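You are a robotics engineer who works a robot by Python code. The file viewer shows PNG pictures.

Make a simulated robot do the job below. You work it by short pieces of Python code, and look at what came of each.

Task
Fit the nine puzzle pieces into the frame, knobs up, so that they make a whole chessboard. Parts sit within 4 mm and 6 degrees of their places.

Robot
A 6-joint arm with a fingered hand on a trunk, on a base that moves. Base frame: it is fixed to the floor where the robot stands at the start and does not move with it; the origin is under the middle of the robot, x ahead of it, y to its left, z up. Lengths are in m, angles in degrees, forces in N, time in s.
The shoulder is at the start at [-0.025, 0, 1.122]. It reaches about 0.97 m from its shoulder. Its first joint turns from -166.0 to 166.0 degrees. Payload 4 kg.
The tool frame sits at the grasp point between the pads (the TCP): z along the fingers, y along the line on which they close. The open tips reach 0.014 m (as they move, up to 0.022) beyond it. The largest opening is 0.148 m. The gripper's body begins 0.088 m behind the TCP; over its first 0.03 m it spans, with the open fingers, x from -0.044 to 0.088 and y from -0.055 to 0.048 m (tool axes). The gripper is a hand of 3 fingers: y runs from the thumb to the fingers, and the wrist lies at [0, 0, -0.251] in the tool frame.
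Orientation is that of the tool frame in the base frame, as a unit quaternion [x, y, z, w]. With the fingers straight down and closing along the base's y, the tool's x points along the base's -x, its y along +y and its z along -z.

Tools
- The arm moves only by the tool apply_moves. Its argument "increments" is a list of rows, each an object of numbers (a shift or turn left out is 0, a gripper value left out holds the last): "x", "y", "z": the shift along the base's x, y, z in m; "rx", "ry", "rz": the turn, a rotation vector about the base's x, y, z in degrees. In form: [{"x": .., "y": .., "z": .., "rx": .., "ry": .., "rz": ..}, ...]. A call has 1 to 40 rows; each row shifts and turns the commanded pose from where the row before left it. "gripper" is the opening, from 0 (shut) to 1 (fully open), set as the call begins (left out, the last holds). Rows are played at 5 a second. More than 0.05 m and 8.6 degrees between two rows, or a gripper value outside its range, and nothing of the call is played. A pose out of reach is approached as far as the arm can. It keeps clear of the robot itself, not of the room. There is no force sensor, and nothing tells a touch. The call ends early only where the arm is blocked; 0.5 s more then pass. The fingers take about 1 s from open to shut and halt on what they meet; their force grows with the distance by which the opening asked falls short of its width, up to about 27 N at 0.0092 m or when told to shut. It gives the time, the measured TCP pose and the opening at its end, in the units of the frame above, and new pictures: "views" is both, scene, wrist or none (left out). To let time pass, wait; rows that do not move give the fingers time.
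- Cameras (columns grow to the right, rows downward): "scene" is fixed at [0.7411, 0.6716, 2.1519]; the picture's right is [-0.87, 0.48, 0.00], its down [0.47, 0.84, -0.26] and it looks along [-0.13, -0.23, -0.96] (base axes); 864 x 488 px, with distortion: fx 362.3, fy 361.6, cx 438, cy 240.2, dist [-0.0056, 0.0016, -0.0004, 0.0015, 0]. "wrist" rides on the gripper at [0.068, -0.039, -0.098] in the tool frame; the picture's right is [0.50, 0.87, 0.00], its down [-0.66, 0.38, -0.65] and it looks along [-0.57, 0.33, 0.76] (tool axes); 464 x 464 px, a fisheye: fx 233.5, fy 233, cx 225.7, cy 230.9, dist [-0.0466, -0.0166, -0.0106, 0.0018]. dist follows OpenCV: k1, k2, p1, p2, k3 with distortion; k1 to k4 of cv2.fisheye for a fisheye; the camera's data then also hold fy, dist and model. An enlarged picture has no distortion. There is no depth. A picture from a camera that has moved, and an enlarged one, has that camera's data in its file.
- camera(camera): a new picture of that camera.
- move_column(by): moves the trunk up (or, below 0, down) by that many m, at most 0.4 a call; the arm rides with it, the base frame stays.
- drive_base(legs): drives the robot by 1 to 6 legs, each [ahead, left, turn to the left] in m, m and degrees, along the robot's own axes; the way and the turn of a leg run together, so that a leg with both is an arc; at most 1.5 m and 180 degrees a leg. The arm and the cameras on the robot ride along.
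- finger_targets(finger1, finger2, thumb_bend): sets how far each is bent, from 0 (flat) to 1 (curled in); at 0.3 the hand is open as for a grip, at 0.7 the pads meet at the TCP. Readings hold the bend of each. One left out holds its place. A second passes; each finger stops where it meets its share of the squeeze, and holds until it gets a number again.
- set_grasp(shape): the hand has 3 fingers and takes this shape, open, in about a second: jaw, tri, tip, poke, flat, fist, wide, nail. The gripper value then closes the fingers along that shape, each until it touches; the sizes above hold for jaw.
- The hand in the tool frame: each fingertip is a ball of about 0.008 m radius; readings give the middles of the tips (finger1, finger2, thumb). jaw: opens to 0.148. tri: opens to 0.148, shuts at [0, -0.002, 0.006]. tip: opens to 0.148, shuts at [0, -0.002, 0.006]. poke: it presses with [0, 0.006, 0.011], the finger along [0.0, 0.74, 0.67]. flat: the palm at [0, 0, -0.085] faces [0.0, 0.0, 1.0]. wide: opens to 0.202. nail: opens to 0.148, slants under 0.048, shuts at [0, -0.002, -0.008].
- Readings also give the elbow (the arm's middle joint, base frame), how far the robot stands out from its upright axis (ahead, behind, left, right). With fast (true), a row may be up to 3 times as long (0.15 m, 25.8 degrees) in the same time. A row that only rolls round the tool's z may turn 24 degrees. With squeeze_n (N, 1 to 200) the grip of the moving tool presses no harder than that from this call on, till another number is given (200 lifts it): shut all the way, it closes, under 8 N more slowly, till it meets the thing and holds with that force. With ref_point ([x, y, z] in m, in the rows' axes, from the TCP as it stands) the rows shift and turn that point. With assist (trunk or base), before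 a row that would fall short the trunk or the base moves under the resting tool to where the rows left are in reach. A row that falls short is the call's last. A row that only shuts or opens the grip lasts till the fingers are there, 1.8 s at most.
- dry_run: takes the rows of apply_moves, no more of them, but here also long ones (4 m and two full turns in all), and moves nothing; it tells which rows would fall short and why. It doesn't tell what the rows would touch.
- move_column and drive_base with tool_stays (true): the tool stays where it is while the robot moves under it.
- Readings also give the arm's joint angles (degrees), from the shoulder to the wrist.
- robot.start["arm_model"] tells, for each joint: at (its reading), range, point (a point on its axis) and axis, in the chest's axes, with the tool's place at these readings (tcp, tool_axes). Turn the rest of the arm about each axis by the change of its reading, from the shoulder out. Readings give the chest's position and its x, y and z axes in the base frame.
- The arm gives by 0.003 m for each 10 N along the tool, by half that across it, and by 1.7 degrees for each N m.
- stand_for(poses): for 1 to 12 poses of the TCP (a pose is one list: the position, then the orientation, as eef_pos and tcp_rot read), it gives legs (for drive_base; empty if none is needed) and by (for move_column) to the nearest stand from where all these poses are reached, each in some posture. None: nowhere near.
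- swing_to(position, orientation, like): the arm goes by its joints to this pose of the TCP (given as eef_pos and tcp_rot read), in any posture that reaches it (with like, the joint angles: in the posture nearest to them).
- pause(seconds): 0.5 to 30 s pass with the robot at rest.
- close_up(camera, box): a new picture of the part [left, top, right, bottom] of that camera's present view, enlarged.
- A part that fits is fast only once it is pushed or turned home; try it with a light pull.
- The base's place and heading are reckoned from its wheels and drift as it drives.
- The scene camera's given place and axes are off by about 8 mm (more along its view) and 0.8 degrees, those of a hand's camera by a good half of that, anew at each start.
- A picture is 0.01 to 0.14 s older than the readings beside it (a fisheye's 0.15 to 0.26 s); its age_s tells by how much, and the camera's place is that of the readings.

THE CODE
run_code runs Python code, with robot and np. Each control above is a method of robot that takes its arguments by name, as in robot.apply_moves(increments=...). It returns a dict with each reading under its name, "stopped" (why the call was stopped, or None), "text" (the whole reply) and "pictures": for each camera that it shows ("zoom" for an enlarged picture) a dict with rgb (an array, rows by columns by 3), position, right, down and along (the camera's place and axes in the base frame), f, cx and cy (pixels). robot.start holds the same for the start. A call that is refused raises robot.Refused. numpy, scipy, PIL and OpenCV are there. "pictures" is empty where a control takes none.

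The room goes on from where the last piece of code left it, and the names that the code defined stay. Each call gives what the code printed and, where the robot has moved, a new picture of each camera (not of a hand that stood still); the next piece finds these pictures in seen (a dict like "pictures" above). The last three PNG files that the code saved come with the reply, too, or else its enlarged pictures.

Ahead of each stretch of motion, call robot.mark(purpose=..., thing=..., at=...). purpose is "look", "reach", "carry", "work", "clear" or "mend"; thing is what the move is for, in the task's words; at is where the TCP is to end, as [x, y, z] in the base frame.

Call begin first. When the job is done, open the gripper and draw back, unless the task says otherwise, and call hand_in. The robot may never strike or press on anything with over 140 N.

Request:
begin()

```text
The code runs in /workdir/runs/start0.
time: 0.0
eef_pos: [0.3693, -0.178, 1.1682]
tcp_rot: [0.0, 1.0, 0.0, 0.001]
opening: 0.1482
shape: jaw
bend: [0.3, 0.3, 0.3]
fingertips: [[0.071, 0.0411, 0.0056], [-0.0711, 0.0414, 0.0057], [-0.0007, -0.0818, 0.006]]
joint angles: [26.9, 1.3, 0.0, 99.3, 3.7, 72.5, -117.8]
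elbow: [0.069, -0.0185, 1.4885]
trunk travel left (down, up): [-0.272, 0.045]
robot x, y, heading: [0.0022, -0.0019, 0.0]
stands out: [0.452, 0.28, 0.35, 0.269]
chest position: [-0.0555, 0.0001, 1.1257]
chest axes: [[0.9908, 0.0, -0.1351], [0.0, 1.0, 0.0], [0.1351, 0.0, 0.9908]]
at 0 s; pictures: scene, wrist
```

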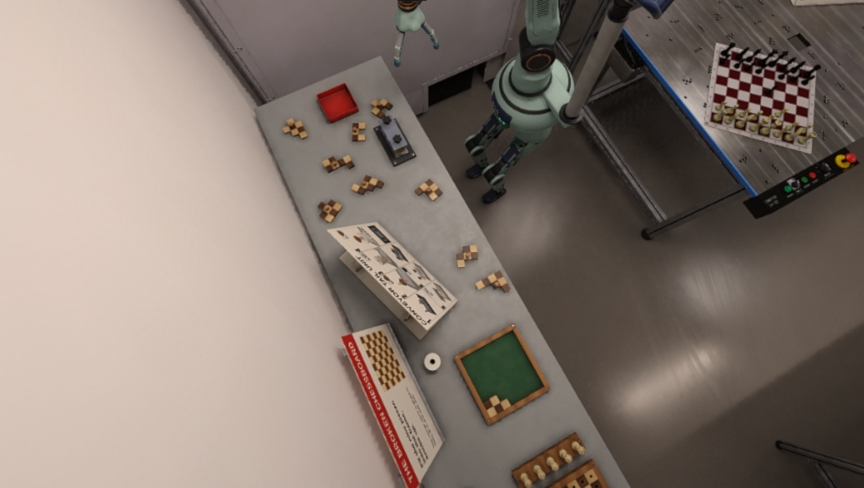

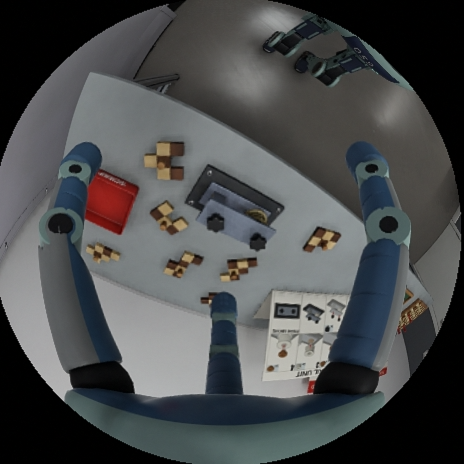

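```python
import json, os
from PIL import Image
print(robot.start.keys())
for k,v in robot.start.items():
    if k not in('pictures','text'): print(k,v)
for c,p in robot.start['pictures'].items():
    print(c,{k:v for k,v in p.items() if k!='rgb'})
r=robot.close_up(camera='scene',box=[440,310,570,440]); z1=r['pictures']['zoom']; print(r['text']); print({k:v for k,v in z1.items() if k!='rgb'}, z1['rgb'].shape)
r=robot.close_up(camera='scene',box=[325,310,465,488]); z2=r['pictures']['zoom']
r=robot.close_up(camera='scene',box=[265,75,455,235]); z3=r['pictures']['zoom']
```

```text
dict_keys(['stopped', 'text', 'time', 'eef_pos', 'tcp_rot', 'opening', 'shape', 'bend', 'fingertips', 'joint angles', 'elbow', 'trunk travel left (down, up)', 'robot x, y, heading', 'stands out', 'chest position', 'chest axes', 'pictures', 'arm_model'])
stopped None
time 0.0
eef_pos [0.3693, -0.178, 1.1682]
tcp_rot [0.0, 1.0, 0.0, 0.001]
opening 0.1482
shape jaw
bend [0.3, 0.3, 0.3]
fingertips [[0.071, 0.0411, 0.0056], [-0.0711, 0.0414, 0.0057], [-0.0007, -0.0818, 0.006]]
joint angles [26.9, 1.3, 0.0, 99.3, 3.7, 72.5, -117.8]
elbow [0.069, -0.0185, 1.4885]
trunk travel left (down, up) [-0.272, 0.045]
robot x, y, heading [0.0022, -0.0019, 0.0]
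stands out [0.452, 0.28, 0.35, 0.269]
chest position [-0.0555, 0.0001, 1.1257]
chest axes [[0.9908, 0.0, -0.1351], [0.0, 1.0, 0.0], [0.1351, 0.0, 0.9908]]
arm_model {'at': [26.91, 1.31, 0.0, 99.29, 3.67, 72.5, -117.79], 'range': [[-164.0, 164.0], [-84.0, 118.0], [0.0, 0.0], [2.0, 147.0], [-164.0, 164.0], [-115.0, 115.0], [-172.0, 172.0]], 'point': [[0.03, 0.0, -0.1675], [0.03, 0.0, 0.0], [0.0323, -0.0012, 0.1123], [0.0715, -0.0211, 0.3734], [0.1747, -0.0734, 0.3905], [0.3807, -0.178, 0.3473], [0.3901, -0.178, 0.2779]], 'axis': [[0.0, 0.0, -1.0], [0.4526, 0.8917, 0.0], [0.0, 0.0, 0.0], [0.4526, 0.8917, 0.0], [0.8765, -0.4449, -0.1839], [0.4622, 0.8845, 0.0629], [0.1352, -0.0002, -0.9908]], 'slides': [False, False, False, False, False, False, False], 'tcp': [0.4146, -0.1781, 0.0989], 'tool_axes': [[-0.9908, 0.0002, -0.1352], [0.0002, 1.0, -0.0002], [0.1352, -0.0002, -0.9908]]}
scene {'position': array([0.7411, 0.6716, 2.1519]), 'right': array([-0.8746,  0.4849,  0.    ]), 'down': array([ 0.4677,  0.8437, -0.2635]), 'along': array([-0.1277, -0.2304, -0.9647]), 'f': 362.3, 'cx': 438.0, 'cy': 240.2, 'fy': 361.6, 'dist': array([-0.0056,  0.0016, -0.0004,  0.0015,  0.    ]), 'model': 'radial', 'age_s': 0.041}
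wrist {'position': array([ 0.3006, -0.2168,  1.2656]), 'right': array([-4.988e-01,  8.667e-01,  1.000e-04]), 'down': array([0.6562, 0.3776, 0.6533]), 'along': array([ 0.5661,  0.3259, -0.7571]), 'f': 233.5, 'cx': 225.7, 'cy': 230.9, 'fy': 233.0, 'dist': array([-0.0466, -0.0166, -0.0106,  0.0018]), 'model': 'fisheye', 'age_s': 0.186}
3.72 times; it has an f, cx and cy of its own
{'position': array([0.7411, 0.6716, 2.1519]), 'right': array([-0.8746,  0.4849,  0.    ]), 'down': array([ 0.4677,  0.8437, -0.2635]), 'along': array([-0.1277, -0.2304, -0.9647]), 'f': 1348.6, 'cx': 182.8, 'cy': -260.5, 'age_s': 0.041} (486, 864, 3)
at 0 s; pictures: 002_zoom.png, 003_zoom.png, 004_zoom.png
```

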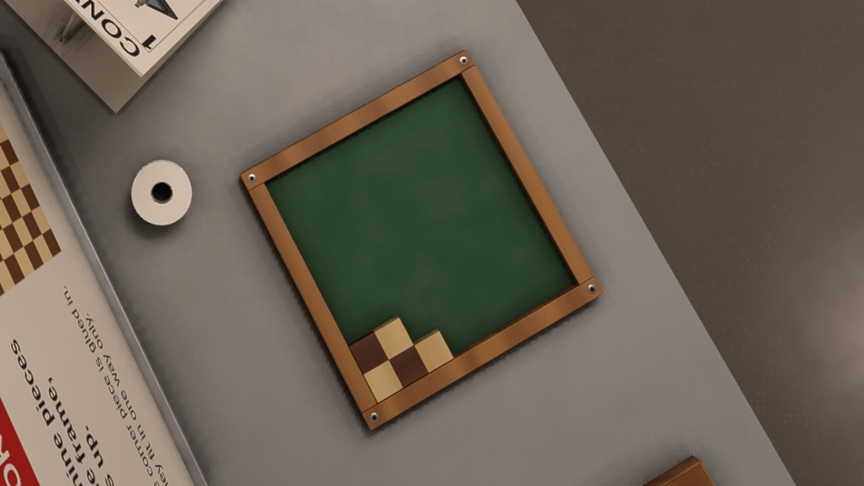

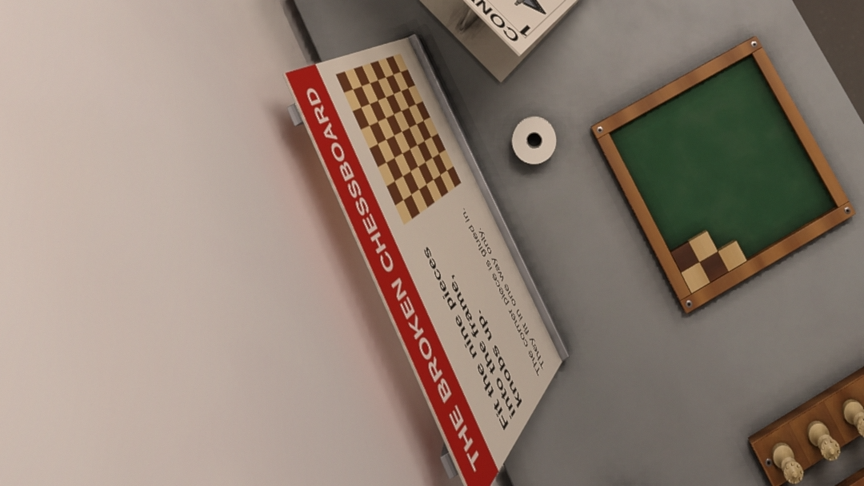

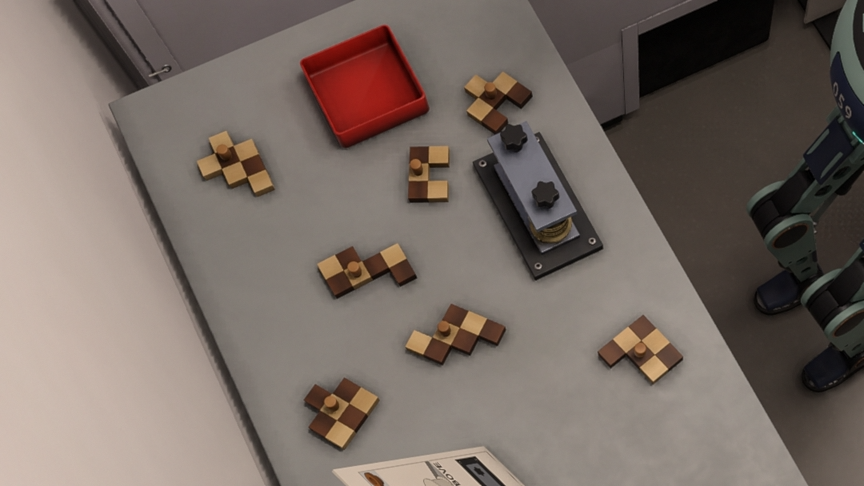

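```python
import cv2
centers={'A':(295,128),'B':(381,107),'C':(359,131),'D':(338,163),'E':(368,185),'F':(330,210),'G':(428,189),'H':(467,256),'I':(493,283)}
Z={}
tiles=[]
for k,(u,v) in centers.items():
    r=robot.close_up(camera='scene',box=[u-40,v-40,u+40,v+40]); z=r['pictures']['zoom']; Z[k]=z
    print(k,r['text'],z['f'],z['cx'],z['cy'],z['rgb'].shape)
    im=z['rgb'][243-130:243+130,432-130:432+130]
    im=cv2.resize(im,None,fx=2,fy=2,interpolation=cv2.INTER_CUBIC).copy()
    cv2.putText(im,k,(10,30),0,1,(255,255,0),2)
    tiles.append(im)
mos=np.vstack([np.hstack(tiles[i*3:i*3+3]) for i in range(3)])
Image.fromarray(mos).save('mos.png')
```

```text
A 6.04 times; it has an f, cx and cy of its own 2189.8 1299.6 924.3 (486, 864, 3)
B 6.04 times; it has an f, cx and cy of its own 2189.8 777.7 1050.9 (486, 864, 3)
C 6.05 times; it has an f, cx and cy of its own 2192.2 911.3 906.1 (486, 864, 3)
D 6.05 times; it has an f, cx and cy of its own 2192.2 1038.4 711.8 (486, 864, 3)
E 6.06 times; it has an f, cx and cy of its own 2196.7 857.1 578.9 (486, 864, 3)
F 6.06 times; it has an f, cx and cy of its own 2194.4 1087.5 426.7 (486, 864, 3)
G 6.07 times; it has an f, cx and cy of its own 2199.0 492.9 554.6 (486, 864, 3)
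H 6.06 times; it has an f, cx and cy of its own 2196.7 256.2 147.0 (486, 864, 3)
I 6.07 times; it has an f, cx and cy of its own 2199.0 98.1 -17.3 (486, 864, 3)
at 0 s; pictures: mos.png
```

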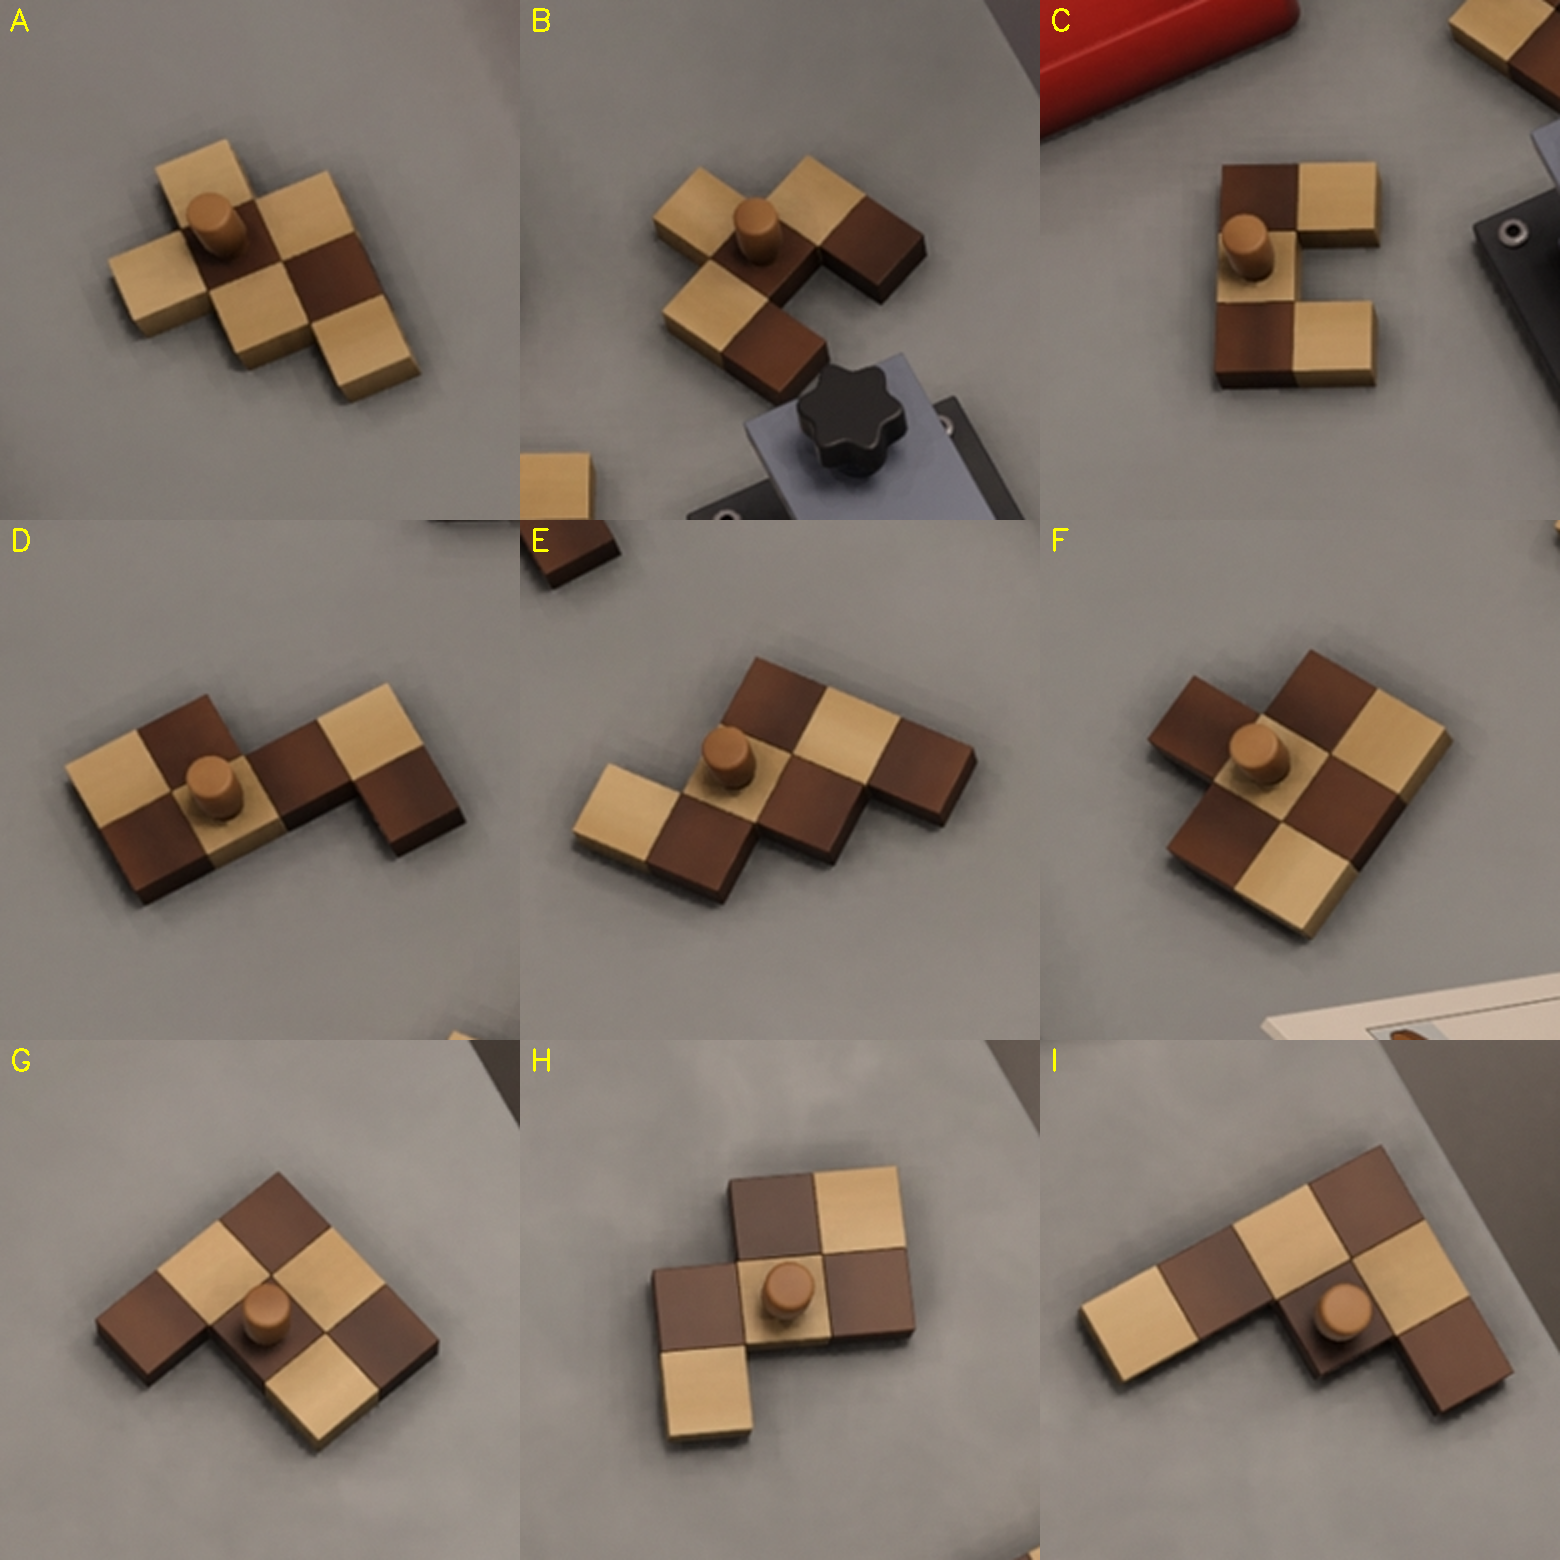

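```python
P={ # cells (i right, j down in picture sense), knob cell (0,0); knob colour 1=light
'A':([(0,0),(0,-1),(-1,0),(1,0),(0,1),(1,1),(1,2)],0),
'B':([(0,0),(-1,0),(0,-1),(1,-1),(0,1),(1,1)],0),
'C':([(0,0),(0,-1),(1,-1),(0,1),(1,1)],1),
'D':([(0,0),(0,-1),(-1,-1),(-1,0),(1,0),(2,0),(2,1)],1),
'E':([(0,0),(0,-1),(1,-1),(2,-1),(1,0),(0,1),(-1,1)],1),
'F':([(0,0),(-1,0),(0,-1),(1,-1),(1,0),(1,1),(0,1)],1),
'G':([(0,0),(-1,0),(-1,-1),(0,-1),(1,-1),(1,0),(-1,1)],0),
'H':([(0,0),(0,-1),(1,-1),(1,0),(-1,0),(-1,1)],1),
'I':([(0,0),(0,-1),(1,-1),(1,0),(1,1),(-1,-1),(-2,-1)],0)}
fixed={(0,7),(1,7),(2,7),(0,6),(1,6)}
light=lambda i,j:(i+j)%2==1
def rot(c,k):
    i,j=c
    for _ in range(k): i,j=-j,i   # clockwise as seen from above
    return i,j
pl={}
for n,(cs,col) in P.items():
    for k in range(4):
        for a in range(8):
            for b in range(8):
                if light(a,b)!=bool(col): continue
                S={(a+rot(c,k)[0],b+rot(c,k)[1]) for c in cs}
                if all(0<=i<8 and 0<=j<8 for i,j in S) and not S&fixed:
                    pl.setdefault(min(S),[]).append((n,k,a,b,frozenset(S)))
sols=[]
def rec(used,occ,acc):
    if len(used)==9: sols.append(list(acc)); return
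    c=min((i,j) for i in range(8) for j in range(8) if (i,j) not in occ)
    for p in pl.get(c,[]):
        if p[0] not in used and not p[4]&occ: rec(used|{p[0]},occ|p[4],acc+[p])
rec(set(),set(fixed),[])
print(len(sols))
for s in sols:
    g=[['#']*8 for _ in range(8)]
    for n,k,a,b,S in s:
        for i,j in S: g[j][i]=n.lower()
        g[b][a]=n
    print('\n'.join(' '.join(r) for r in g)); print([(p[:4]) for p in s])
r=robot.close_up(camera='scene',box=[452,322,552,426]); Z['frame']=r['pictures']['zoom']
r=robot.close_up(camera='wrist',box=[130,120,290,300]); zw=r['pictures']['zoom']; print({k:v for k,v in zw.items() if k!='rgb'}, zw['rgb'].shape)
r=robot.close_up(camera='scene',box=[330,190,520,350]); zs=r['pictures']['zoom']
```

```text
1
i i i a a a f f
i I a A a f F f
i d d a g e f f
i d g G g e E e
d D g g g b e e
d d h h b B b e
# # h H b c b c
# # # h h c C c
[('I', 3, 1, 1), ('D', 3, 1, 4), ('A', 3, 3, 1), ('G', 2, 3, 3), ('H', 3, 3, 6), ('B', 1, 5, 5), ('F', 0, 6, 1), ('E', 1, 6, 3), ('C', 3, 6, 7)]
{'position': array([ 0.3006, -0.2168,  1.2656]), 'right': array([-4.988e-01,  8.667e-01,  1.000e-04]), 'down': array([0.6562, 0.3776, 0.6533]), 'along': array([ 0.5661,  0.3259, -0.7571]), 'f': 516.8, 'cx': 277.0, 'cy': 293.2, 'age_s': 0.186} (464, 464, 3)
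at 0 s; pictures: 014_zoom.png, 015_zoom.png, 016_zoom.png
```

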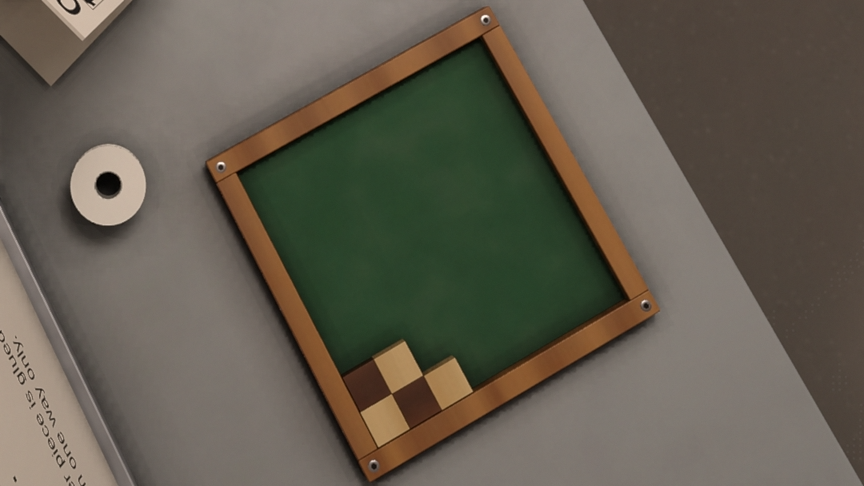

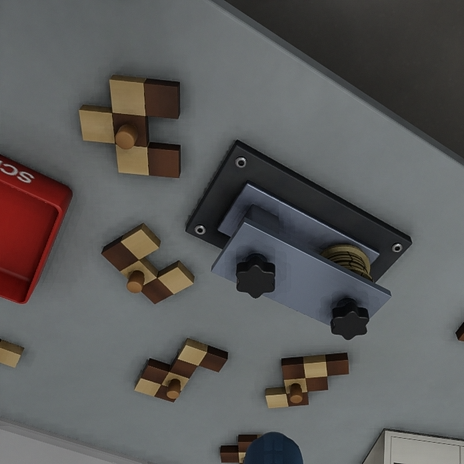

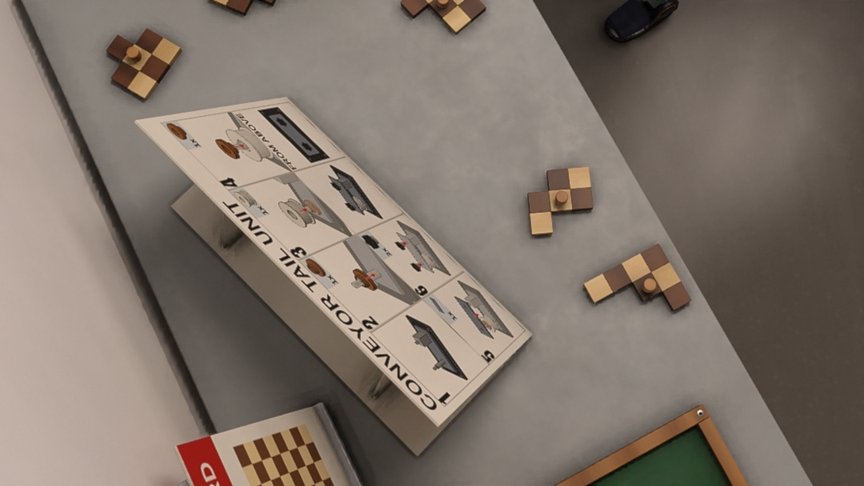

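```python
from scipy.optimize import least_squares
from scipy.spatial.transform import Rotation as R
np.set_printoptions(precision=4,suppress=True,linewidth=150)
def Rm(c):
    M=np.array([c['right'],c['down'],c['along']],float); U,_,V=np.linalg.svd(M); return U@V
def proj(c,X):
    X=np.atleast_2d(X); q=(X-c['position'])@Rm(c).T
    m=c.get('model'); fy=c.get('fy',c['f'])
    if m=='fisheye':
        r=np.hypot(q[:,0],q[:,1]); th=np.arctan2(r,q[:,2]); k=c['dist']
        td=th*(1+k[0]*th**2+k[1]*th**4+k[2]*th**6+k[3]*th**8); x=q[:,0]/r*td; y=q[:,1]/r*td
    else:
        x=q[:,0]/q[:,2]; y=q[:,1]/q[:,2]
        if m=='radial':
            k1,k2,p1,p2,k3=c['dist']; r2=x*x+y*y; g=1+k1*r2+k2*r2**2+k3*r2**3
            x,y=x*g+2*p1*x*y+p2*(r2+2*x*x), y*g+p1*(r2+2*y*y)+2*p2*x*y
    return np.c_[c['f']*x+c['cx'],fy*y+c['cy']]
def ray(c,uv):
    uv=np.atleast_2d(np.array(uv,float)); m=c.get('model'); fy=c.get('fy',c['f'])
    x=(uv[:,0]-c['cx'])/c['f']; y=(uv[:,1]-c['cy'])/fy
    if m=='fisheye':
        td=np.hypot(x,y); th=td.copy(); k=c['dist']
        for _ in range(30): th=td/(1+k[0]*th**2+k[1]*th**4+k[2]*th**6+k[3]*th**8)
        d=np.c_[x/td*np.sin(th),y/td*np.sin(th),np.cos(th)]
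    elif m=='radial':
        K=np.array([[c['f'],0,c['cx']],[0,fy,c['cy']],[0,0,1]])
        u=cv2.undistortPoints(uv.reshape(-1,1,2),K,np.array(c['dist'])).reshape(-1,2); d=np.c_[u,np.ones(len(u))]
    else: d=np.c_[x,y,np.ones(len(x))]
    d=d@Rm(c); return d/np.linalg.norm(d,axis=1)[:,None]
def onz(c,uv,z):
    d=ray(c,uv); t=(z-c['position'][2])/d[:,2]; return c['position']+d*t[:,None]
def tri(obs):
    A=np.zeros((3,3)); b=np.zeros(3)
    for c,uv in obs:
        d=ray(c,uv)[0]; M=np.eye(3)-np.outer(d,d); A+=M; b+=M@c['position']
    X=np.linalg.solve(A,b)
    return X,[np.linalg.norm(np.cross(X-c['position'],ray(c,uv)[0])) for c,uv in obs]
names='ABCDEFGHI'
def m2z(n,uv):
    k=names.index(n); return ((uv[0]-520*(k%3)-0.5)/2+302,(uv[1]-520*(k//3)-0.5)/2+113)
for n,a,b in [('B',(700,168),(82,105)),('B',(655,217),(80,140)),('B',(809,156),(111,75)),('B',(923,234),(180,81)),('B',(664,313),(118,174)),('B',(779,391),(181,178)),
  ('C',(1222,165),(102,251)),('C',(1376,162),(142,224)),('C',(1215,372),(155,305)),('C',(1373,370),(194,281)),('E',(573,830),(268,408)),('E',(974,746),(346,354)),('D',(66,767),(135,390))]:
    print(n,tri([(Z[n],m2z(n,a)),(zw,b)]))
```

```text
B (array([ 0.507 , -0.2757,  0.8773]), [np.float64(0.0064836982803300755), np.float64(0.006483698280330222)])
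B (array([ 0.5309, -0.2665,  0.8805]), [np.float64(0.003412631352735316), np.float64(0.003412631352735344)])
B (array([ 0.4732, -0.2625,  0.8787]), [np.float64(0.005376650989128427), np.float64(0.005376650989128511)])
B (array([ 0.4527, -0.2172,  0.8786]), [np.float64(0.00569229086473484), np.float64(0.005692290864734849)])
B (array([ 0.5444, -0.2312,  0.8812]), [np.float64(0.003727226718575285), np.float64(0.003727226718575425)])
B (array([ 0.5232, -0.1855,  0.881 ]), [np.float64(0.004892455367639061), np.float64(0.004892455367639042)])
C (array([ 0.633 , -0.22  ,  0.8765]), [np.float64(0.005681818786505589), np.float64(0.005681818786505556)])
C (array([ 0.5874, -0.1979,  0.8747]), [np.float64(0.00572488212612788), np.float64(0.005724882126127805)])
C (array([ 0.6688, -0.1517,  0.879 ]), [np.float64(0.00421685695282274), np.float64(0.0042168569528226365)])
C (array([ 0.6229, -0.1296,  0.8759]), [np.float64(0.004311614462310884), np.float64(0.004311614462310957)])
E (array([0.7618, 0.0326, 0.8768]), [np.float64(0.003143990954663217), np.float64(0.0031439909546633216)])
E (array([0.6386, 0.0643, 0.8703]), [np.float64(0.002951677681451895), np.float64(0.0029516776814518734)])
D (array([ 0.811 , -0.1227,  0.8775]), [np.float64(0.004708586075455193), np.float64(0.004708586075454991)])
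at 0 s; pictures: none, as the robot has not moved
```

```python
from scipy.ndimage import map_coordinates, gaussian_filter
S=0.026; ZT=0.878
# piece local frame: X=i*S, Y=-j*S, z up, origin at top of knob square
def edges_of(cells,col0):
    cs=set(cells); inner=[]; outer=[]
    for (i,j) in cs:
        L=((i+j)%2==0)==bool(col0)
        for di,dj in((1,0),(-1,0),(0,1),(0,-1)):
            m=np.array([i+di/2,-(j+dj/2)]); n=np.array([di,-dj],float)
            if (i+di,j+dj) in cs:
                if L: inner.append((m,n))      # n from light to dark
            else: outer.append((m,n,L))
    return inner,outer
def Rz(a): return np.array([[np.cos(a),-np.sin(a),0],[np.sin(a),np.cos(a),0],[0,0,1]])
def samp(img,uv):
    return map_coordinates(img,[uv[...,1],uv[...,0]],order=1,mode='nearest')
def fit2d(loc,w):
    def f(p): return ((np.c_[loc,np.zeros(len(loc))]*p[3])@Rz(p[2]).T)[:,:2]+p[:2]-w[:,:2]
    d=w[1,:2]-w[0,:2]; e=np.array(loc[1])-loc[0]
    r=least_squares(lambda p:f(p).ravel(),[*w[:,:2].mean(0),np.arctan2(d[1],d[0])-np.arctan2(e[1],e[0]),S]); return r.x,np.abs(r.fun).max()
man={'A':[((-1.5,-.5),(110,260)),((1.5,-.5),(328,171)),((.5,.5),(283,262)),((.5,1.5),(311,322)),((-.5,.5),(209,290))],
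'B':[((-1.5,-.5),(700,168)),((1.5,1.5),(779,391)),((-.5,.5),(710,259)),((.5,-.5),(820,244))],
'C':[((-.5,-1.5),(1222,165)),((1.5,1.5),(1373,370)),((.5,-.5),(1297,231)),((.5,.5),(1295,301))],
'D':[((-1.5,-1.5),(66,767)),((2.5,-.5),(388,684)),((-.5,-.5),(173,792)),((1.5,.5),(354,780))],
'E':[((-1.5,1.5),(573,830)),((2.5,-1.5),(974,746)),((.5,-.5),(793,754)),((-.5,.5),(682,794))],
'F':[((-1.5,-.5),(1194,676)),((1.5,1.5),(1303,928)),((.5,-.5),(1331,754)),((.5,.5),(1282,820))],
'G':[((-1.5,-1.5),(278,1172)),((1.5,.5),(317,1441)),((-.5,-.5),(272,1277)),((.5,-.5),(326,1333))],
'H':[((1.5,-1.5),(896,1167)),((-1.5,1.5),(668,1438)),((.5,-.5),(822,1254)),((-.5,.5),(745,1346))],
'I':[((-2.5,-1.5),(1081,1307)),((1.5,-1.5),(1382,1146)),((.5,-.5),(1352,1258)),((.5,.5),(1396,1334))]}
pose0={}
for n,l in man.items():
    loc=np.array([(a[0],-a[1]) for a,b in l]); w=onz(Z[n],[m2z(n,b) for a,b in l],ZT)
    p,e=fit2d(loc,w); pose0[n]=p; print(n,p[:2],np.degrees(p[2]).round(1),p[3].round(5),e.round(4))
zf=Z['frame']
print('inner',onz(zf,[(238,173),(483,38),(630,298),(378,446)],ZT))
print('outer',onz(zf,[(207,162),(490,7),(660,310),(370,481)],ZT))
print('screws',onz(zf,[(221,166),(486,20),(645,305),(373,466)],ZT))
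def ortho(c,x0,x1,y0,y1,z,res):
    xs=np.arange(x1,x0,-res); ys=np.arange(y1,y0,-res); Y,X=np.meshgrid(ys,xs)
    uv=proj(c,np.c_[X.ravel(),Y.ravel(),np.full(X.size,z)]).reshape(*X.shape,2).astype(np.float32)
    return cv2.remap(c['rgb'],uv[...,0],uv[...,1],cv2.INTER_CUBIC)
sc=robot.start['pictures']['scene']
o=ortho(sc,0.0,1.1,-0.6,1.3,ZT-0.012,0.00125).copy()
for x in np.arange(0,1.11,0.1):
    v=int((1.1-x)/0.00125); cv2.line(o,(0,v),(15,v),(255,255,0),1); cv2.putText(o,'%.1f'%x,(18,v+4),0,0.45,(255,255,0),1)
for y in np.arange(-0.6,1.31,0.1):
    u=int((1.3-y)/0.00125); cv2.line(o,(u,0),(u,15),(0,0,255),1); cv2.putText(o,'%.1f'%y,(u-12,30),0,0.45,(0,0,255),1)
Image.fromarray(o).save('o.png')
```

```text
A [ 0.8526 -0.3266] 177.1 0.02543 0.0005
B [ 0.5062 -0.2419] 114.2 0.02545 0.0009
C [ 0.6424 -0.1846] 152.7 0.02585 0.0003
D [ 0.774  -0.0899] 181.5 0.02557 0.0005
E [0.7104 0.0382] 127.1 0.02552 0.0004
F [0.8745 0.0609] 120.7 0.02539 0.0003
G [0.5107 0.1822] 102.7 0.02536 0.0003
H [0.509  0.4701] 155.9 0.02545 0.0004
I [0.4722 0.6082] 179.3 0.0253 0.0007
inner [[0.7078 0.7648 0.878 ]
 [0.5035 0.7703 0.878 ]
 [0.5076 0.9717 0.878 ]
 [0.7127 0.9672 0.878 ]]
outer [[0.7235 0.7474 0.878 ]
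 [0.4872 0.7539 0.878 ]
 [0.4935 0.9885 0.878 ]
 [0.7289 0.9833 0.878 ]]
screws [[0.7161 0.7547 0.878 ]
 [0.4947 0.7604 0.878 ]
 [0.5009 0.9807 0.878 ]
 [0.7222 0.9763 0.878 ]]
at 0 s; pictures: o.png
```

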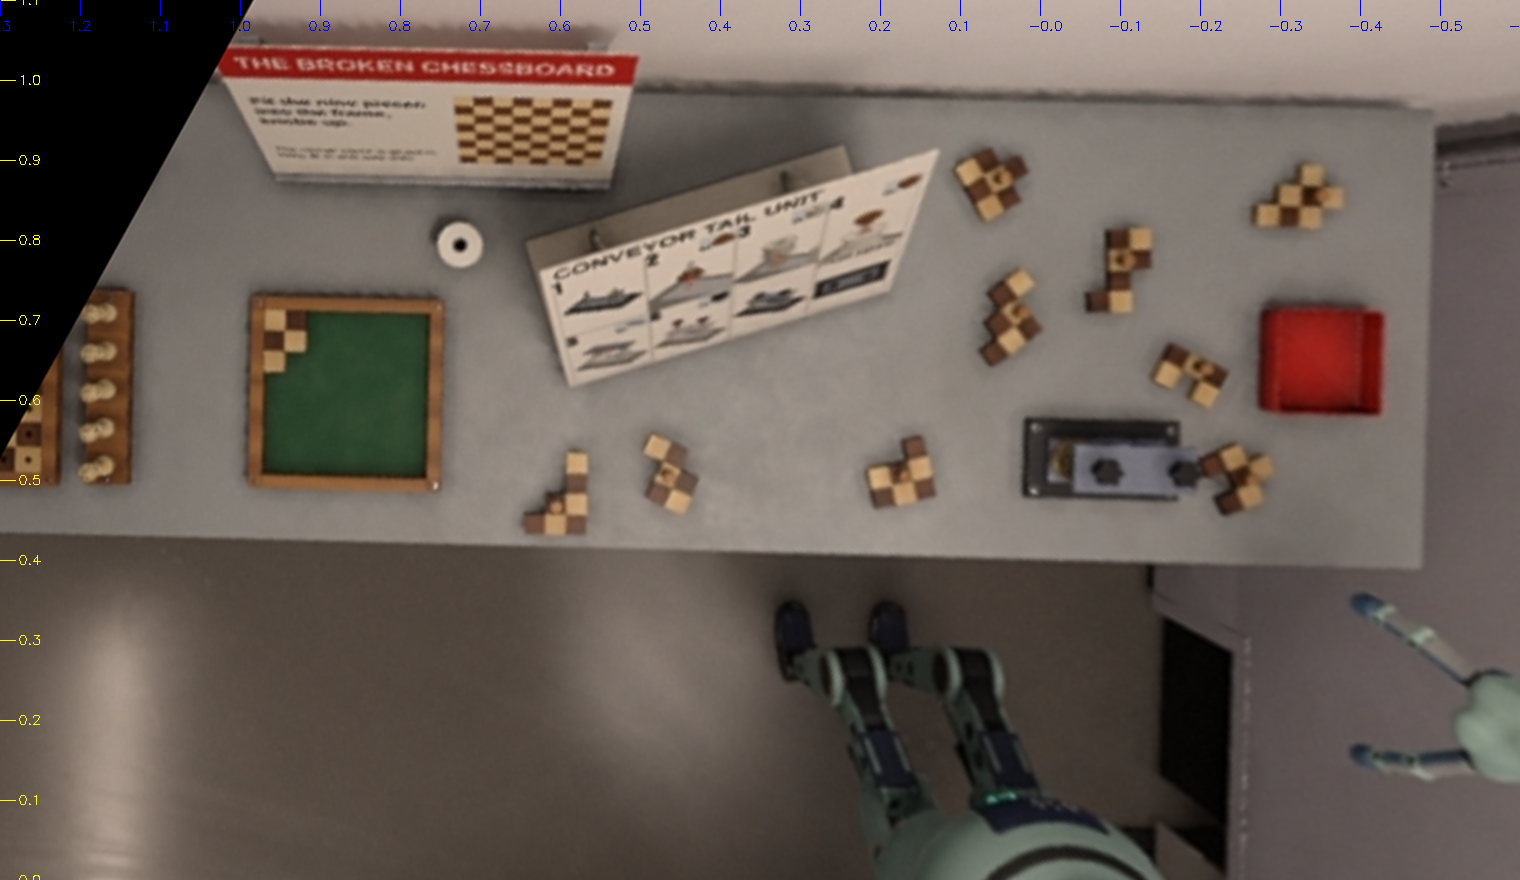

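```python
def quat(yaw): # tool straight down, turned by yaw (deg) about base z from the start orientation
    return (R.from_euler('z',yaw,degrees=True)*R.from_quat([0,1,0,0])).as_quat().tolist()
for n,p in pose0.items():
    r=robot.stand_for(poses=[[p[0],p[1],0.895,*quat(0)],[p[0],p[1],0.97,*quat(0)]]); print(n,r['text'])
fr=[[0.53,0.8,0.895,*quat(0)],[0.68,0.8,0.895,*quat(0)],[0.66,0.94,0.895,*quat(0)],[0.53,0.94,0.95,*quat(0)]]
print(robot.stand_for(poses=fr)['text'])
for n,p in pose0.items():
    r=robot.stand_for(poses=[[p[0],p[1],0.895,*quat(0)],[p[0],p[1],0.97,*quat(0)]]+fr); print(n,r['text'])
print(robot.dry_run(increments=[{'x':0.8745-0.3693,'y':0.24,'z':-0.27}])['text'])
r=robot.close_up(camera='scene',box=[460,365,540,435]); Z['fc']=r['pictures']['zoom']
r=robot.close_up(camera='scene',box=[470,320,550,395]); Z['fd']=r['pictures']['zoom']
Image.fromarray(cv2.resize(Z['fc']['rgb'][:,150:750],None,fx=2,fy=2,interpolation=cv2.INTER_CUBIC)).save('a.png')
Image.fromarray(cv2.resize(Z['fd']['rgb'][:,100:750],None,fx=2,fy=2,interpolation=cv2.INTER_CUBIC)).save('b.png')
r=robot.close_up(camera='scene',box=[440,60,600,220]); Image.fromarray(r['pictures']['zoom']['rgb']).save('c.png')
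```

```text
A legs: [[0.45, -0.075, 0.0], [0.0, 0.0, 15.0]]
by: -0.2
B legs: [[0.0, -0.075, 0.0]]
by: 0.0
C legs: [[0.15, 0.0, 0.0]]
by: 0.0
D legs: [[0.225, -0.075, 0.0]]
by: 0.0
E legs: [[0.225, 0.0, 0.0]]
by: 0.0
F legs: [[0.375, 0.0, 0.0]]
by: -0.1
G legs: []
by: 0.0
H legs: [[0.075, 0.15, 0.0]]
by: 0.0
I legs: [[0.15, 0.15, 0.0]]
by: 0.0
legs: [[0.3, 0.525, 0.0]]
by: 0.0
A legs: None
by: None
B legs: [[0.375, 0.375, 0.0]]
by: -0.1
C legs: [[0.375, 0.375, 0.0]]
by: -0.1
D legs: [[0.375, 0.375, 0.0]]
by: -0.1
E legs: [[0.375, 0.45, 0.0], [0.0, 0.0, 15.0]]
by: -0.1
F legs: [[0.375, 0.375, 0.0]]
by: -0.1
G legs: [[0.3, 0.525, 0.0]]
by: 0.0
H legs: [[0.225, 0.6, 0.0]]
by: 0.0
I legs: [[0.225, 0.525, 0.0]]
by: 0.0
would fall short: row 1 (row 1: the arm is stretched; short by 0.228 m and 0.0 degrees; no clear posture reaches the last pose from here; it does with the base 0.3 m ahead and 0.0 to the left; with assist the robot looks for a place from which the rows are in reach)
fingertips at the last pose, as now bent (base frame): [[0.803, 0.103, 0.892], [0.945, 0.103, 0.892], [0.874, -0.02, 0.892]]
at 0 s; pictures: scene, wrist, a.png, b.png, c.png
```

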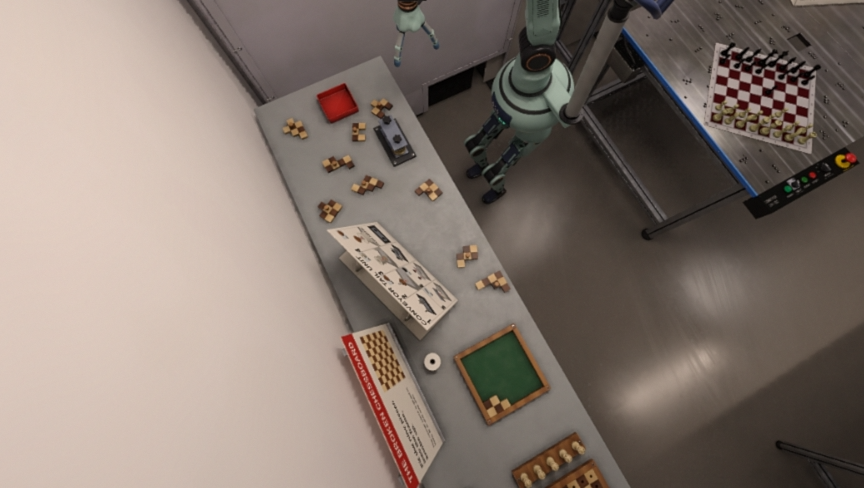

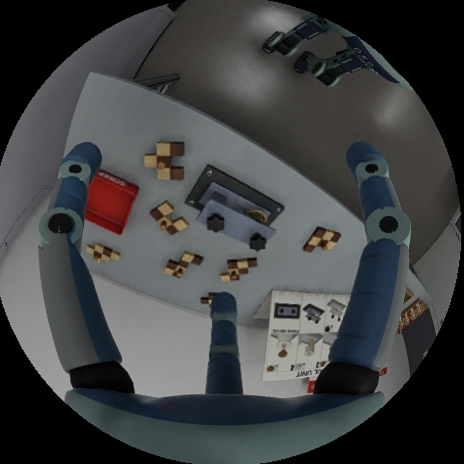

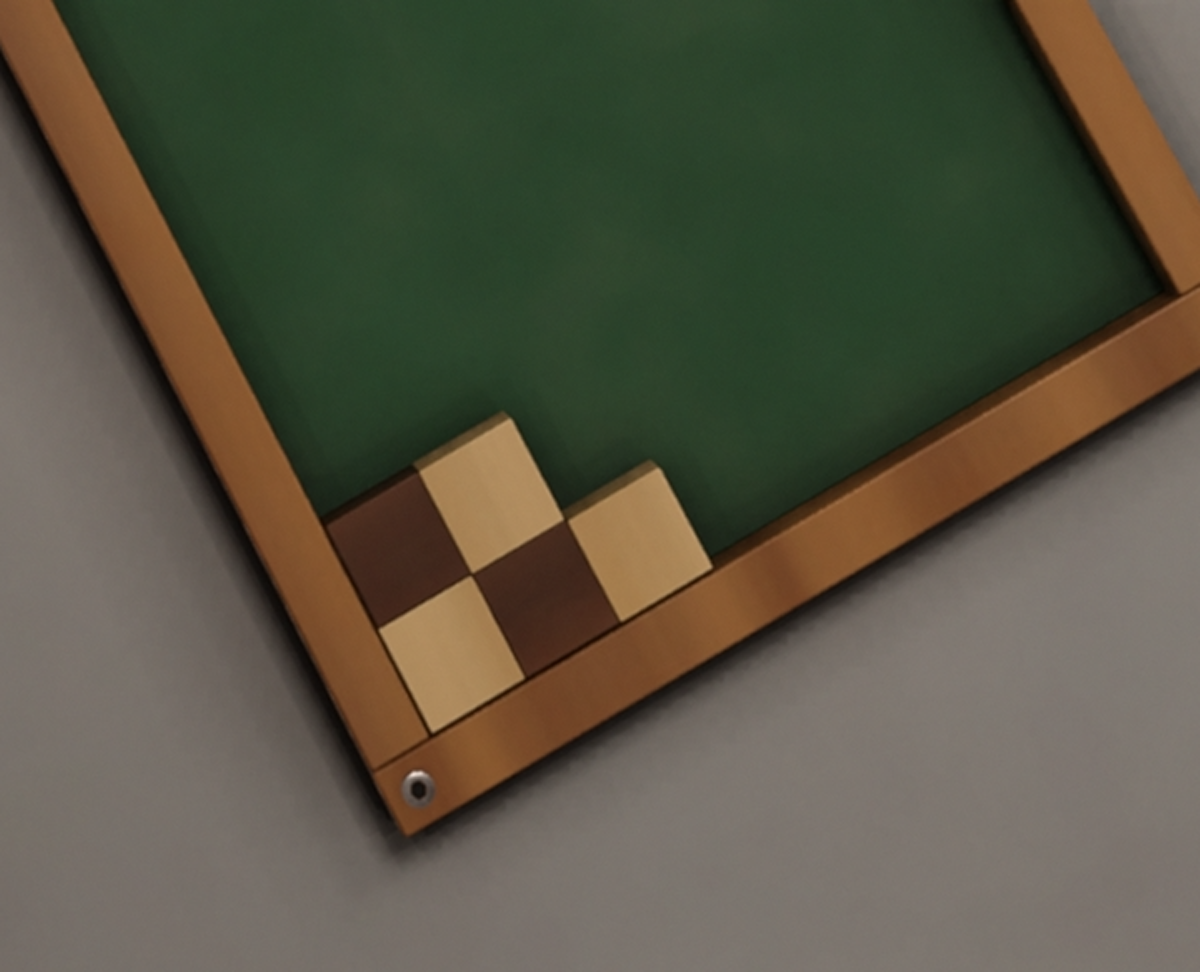

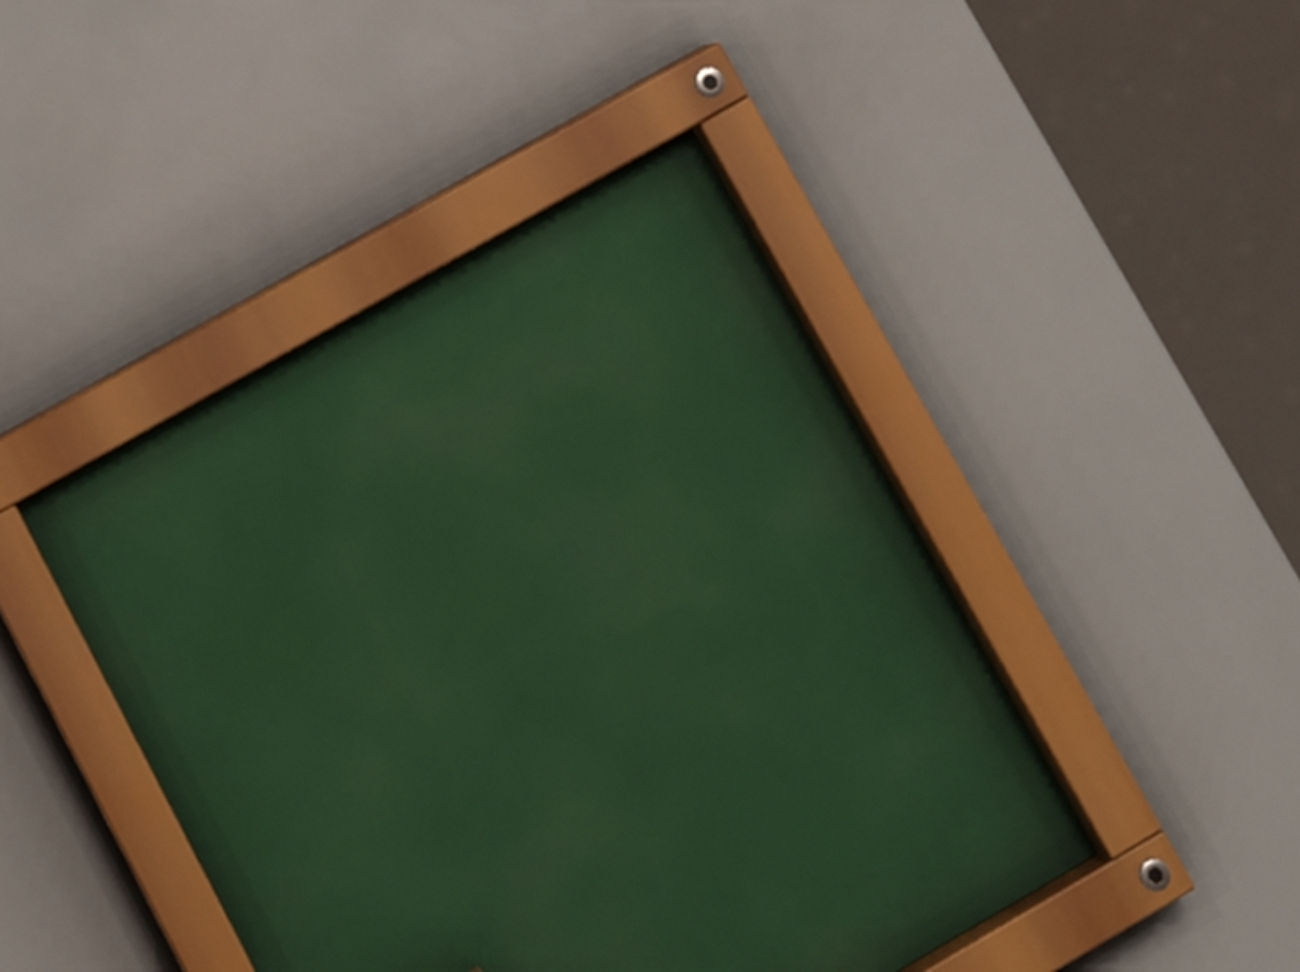

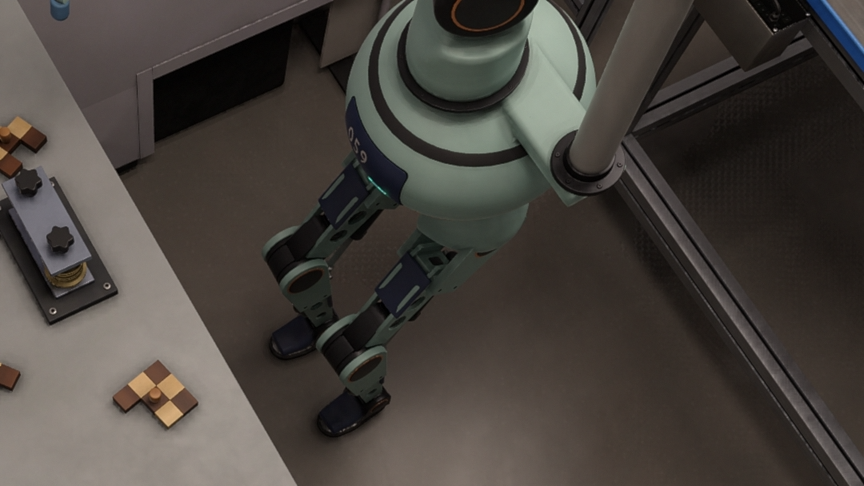

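```python
zr=r['pictures']['zoom']
d=ray(zr,[(470,95)])[0]; t=-zr['position'][1]/d[1]; print('torso centre',zr['position']+t*d,'radius',125/zr['f']*t*(d@zr['along']))
for nm,uv,yy in[('kneeR',(266,250),-0.09),('kneeL',(320,335),0.09),('toeR',(270,350),-0.09),('toeL',(318,427),0.09)]:
    d=ray(zr,[uv])[0]; t=(yy-zr['position'][1])/d[1]; print(nm,zr['position']+t*d)
print('toes on floor',onz(zr,[(270,350),(318,427)],0.02))
print('wall foot',onz(sc,[(430,112),(500,78)],0))
print('torso front at z', [onz(zr,[(347,110),(360,160),(400,200)],z) for z in (0.75,0.85)])
w0=robot.start['pictures']['wrist']
print('conv knob1',tri([(Z['B'],m2z('B',(850,405))),(zw,(255,280))]))
print('conv plate',tri([(Z['B'],m2z('B',(746,424))),(zw,(212,270))]))
print('knob B top',tri([(Z['B'],m2z('B',(757,218))),(zw,(125,138))]))
print('sign top right',tri([(sc,(327,230)),(w0,(263,381))]),'bottom',tri([(sc,(376,222)),(w0,(271,290))]))
for dx in (0.60,0.63,0.65,0.67,0.69):
    print(dx,robot.dry_run(increments=[{'x':dx-0.025-0.3693,'y':0.178,'z':-0.2,'rz':-60},{'z':-0.075}])['text'][:230])
```

```text
torso centre [-0.0742  0.      0.8792] radius 0.16927831064633986
kneeR [ 0.1648 -0.09    0.5425]
kneeL [0.1715 0.09   0.5587]
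toeR [ 0.1204 -0.09    0.1217]
toeL [0.1107 0.09   0.0882]
toes on floor [[ 0.0893 -0.1281  0.02  ]
 [ 0.0898  0.0708  0.02  ]]
wall foot [[ 0.064  -0.6633  0.    ]
 [-0.4969 -0.6658  0.    ]]
torso front at z [array([[ 0.017 , -0.1348,  0.75  ],
       [ 0.0446, -0.0527,  0.75  ],
       [ 0.0286,  0.0322,  0.75  ]]), array([[ 0.0687, -0.0773,  0.85  ],
       [ 0.0943, -0.001 ,  0.85  ],
       [ 0.0794,  0.0778,  0.85  ]])]
conv knob1 (array([ 0.522 , -0.1118,  0.9697]), [np.float64(0.00344891014803128), np.float64(0.00344891014803124)])
conv plate (array([ 0.5489, -0.1375,  0.9447]), [np.float64(0.003993352506481486), np.float64(0.003993352506481592)])
knob B top (array([ 0.5035, -0.2363,  0.8976]), [np.float64(0.004539568696334293), np.float64(0.0045395686963343295)])
sign top right (array([0.8757, 0.242 , 1.1256]), [np.float64(0.003080187941153706), np.float64(0.003080187941153531)]) bottom (array([0.7378, 0.1921, 0.867 ]), [np.float64(0.0017268870201902035), np.float64(0.001726887020190238)])
0.6 every row is in reach
fingertips at the last pose, as now bent (base frame): [[0.575, 0.082, 0.887], [0.646, -0.041, 0.887], [0.504, -0.041, 0.887]]
0.63 every row is in reach
fingertips at the last pose, as now bent (base frame): [[0.605, 0.082, 0.887], [0.676, -0.041, 0.887], [0.534, -0.041, 0.887]]
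0.65 every row is in reach
fingertips at the last pose, as now bent (base frame): [[0.625, 0.082, 0.887], [0.696, -0.041, 0.887], [0.554, -0.041, 0.887]]
0.67 every row is in reach
fingertips at the last pose, as now bent (base frame): [[0.645, 0.082, 0.887], [0.716, -0.041, 0.887], [0.574, -0.041, 0.887]]
0.69 every row is in reach
fingertips at the last pose, as now bent (base frame): [[0.665, 0.082, 0.887], [0.736, -0.041, 0.887], [0.594, -0.041, 0.887]]
at 0 s; pictures: scene, wrist
```

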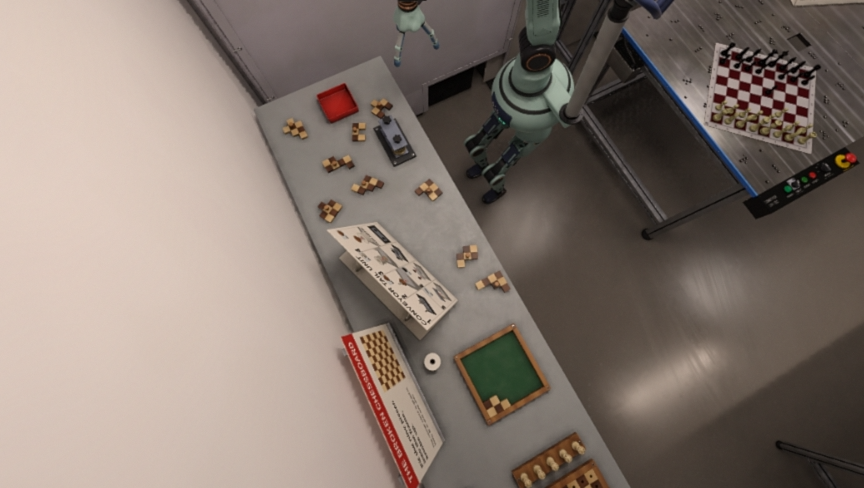

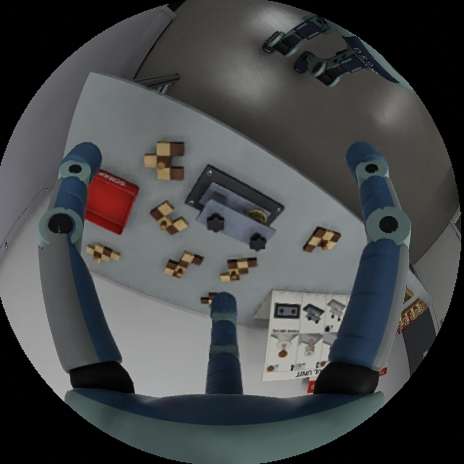

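```python
for dx in (0.70,0.71,0.72):
    print(dx,robot.dry_run(increments=[{'x':dx-0.025-0.3693,'y':0.178,'z':-0.2,'rz':-60},{'z':-0.075}])['text'][:230])
ims=[]
W0=[]
for box in ([90,40,230,180],[290,170,440,320],[50,120,120,190],[330,120,400,190],[190,270,260,340],[80,220,130,280]):
    z=robot.close_up(camera='wrist',box=box)['pictures']['zoom']; W0.append(z); ims.append(z['rgb']); print(box,z['f'],z['cx'],z['cy'],z['along'],z['rgb'].shape)
Image.fromarray(np.vstack([np.hstack(ims[:3]),np.hstack(ims[3:])])).save('a.png')
print('leg foot',onz(w0,[(178,77)],0), 'edge',onz(w0,[(91,73),(200,113),(300,178),(355,215)],0.866))
```

```text
0.7 every row is in reach
fingertips at the last pose, as now bent (base frame): [[0.675, 0.082, 0.887], [0.746, -0.041, 0.887], [0.604, -0.041, 0.887]]
0.71 every row is in reach
fingertips at the last pose, as now bent (base frame): [[0.685, 0.082, 0.887], [0.756, -0.041, 0.887], [0.614, -0.041, 0.887]]
0.72 every row is in reach
fingertips at the last pose, as now bent (base frame): [[0.695, 0.082, 0.887], [0.766, -0.041, 0.887], [0.624, -0.041, 0.887]]
[90, 40, 230, 180] 320.8 417.6 535.2 [ 0.5661  0.3259 -0.7571] (464, 464, 3)
[290, 170, 440, 320] 304.1 -86.6 187.7 [ 0.5661  0.3259 -0.7571] (464, 464, 3)
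[50, 120, 120, 190] 681.4 804.0 552.0 [ 0.5661  0.3259 -0.7571] (464, 464, 3)
[330, 120, 400, 190] 693.3 -341.1 555.2 [ 0.5661  0.3259 -0.7571] (464, 464, 3)
[190, 270, 260, 340] 1330.3 236.4 -225.6 [ 0.5661  0.3259 -0.7571] (464, 464, 3)
[80, 220, 130, 280] 1448.0 1100.0 86.4 [ 0.5661  0.3259 -0.7571] (464, 464, 3)
leg foot [[ 0.4492 -0.4185  0.    ]] edge [[ 0.3888 -0.4533  0.866 ]
 [ 0.3913 -0.2149  0.866 ]
 [ 0.405   0.0138  0.866 ]
 [ 0.3992  0.2011  0.866 ]]
at 0 s; pictures: scene, wrist, a.png
```

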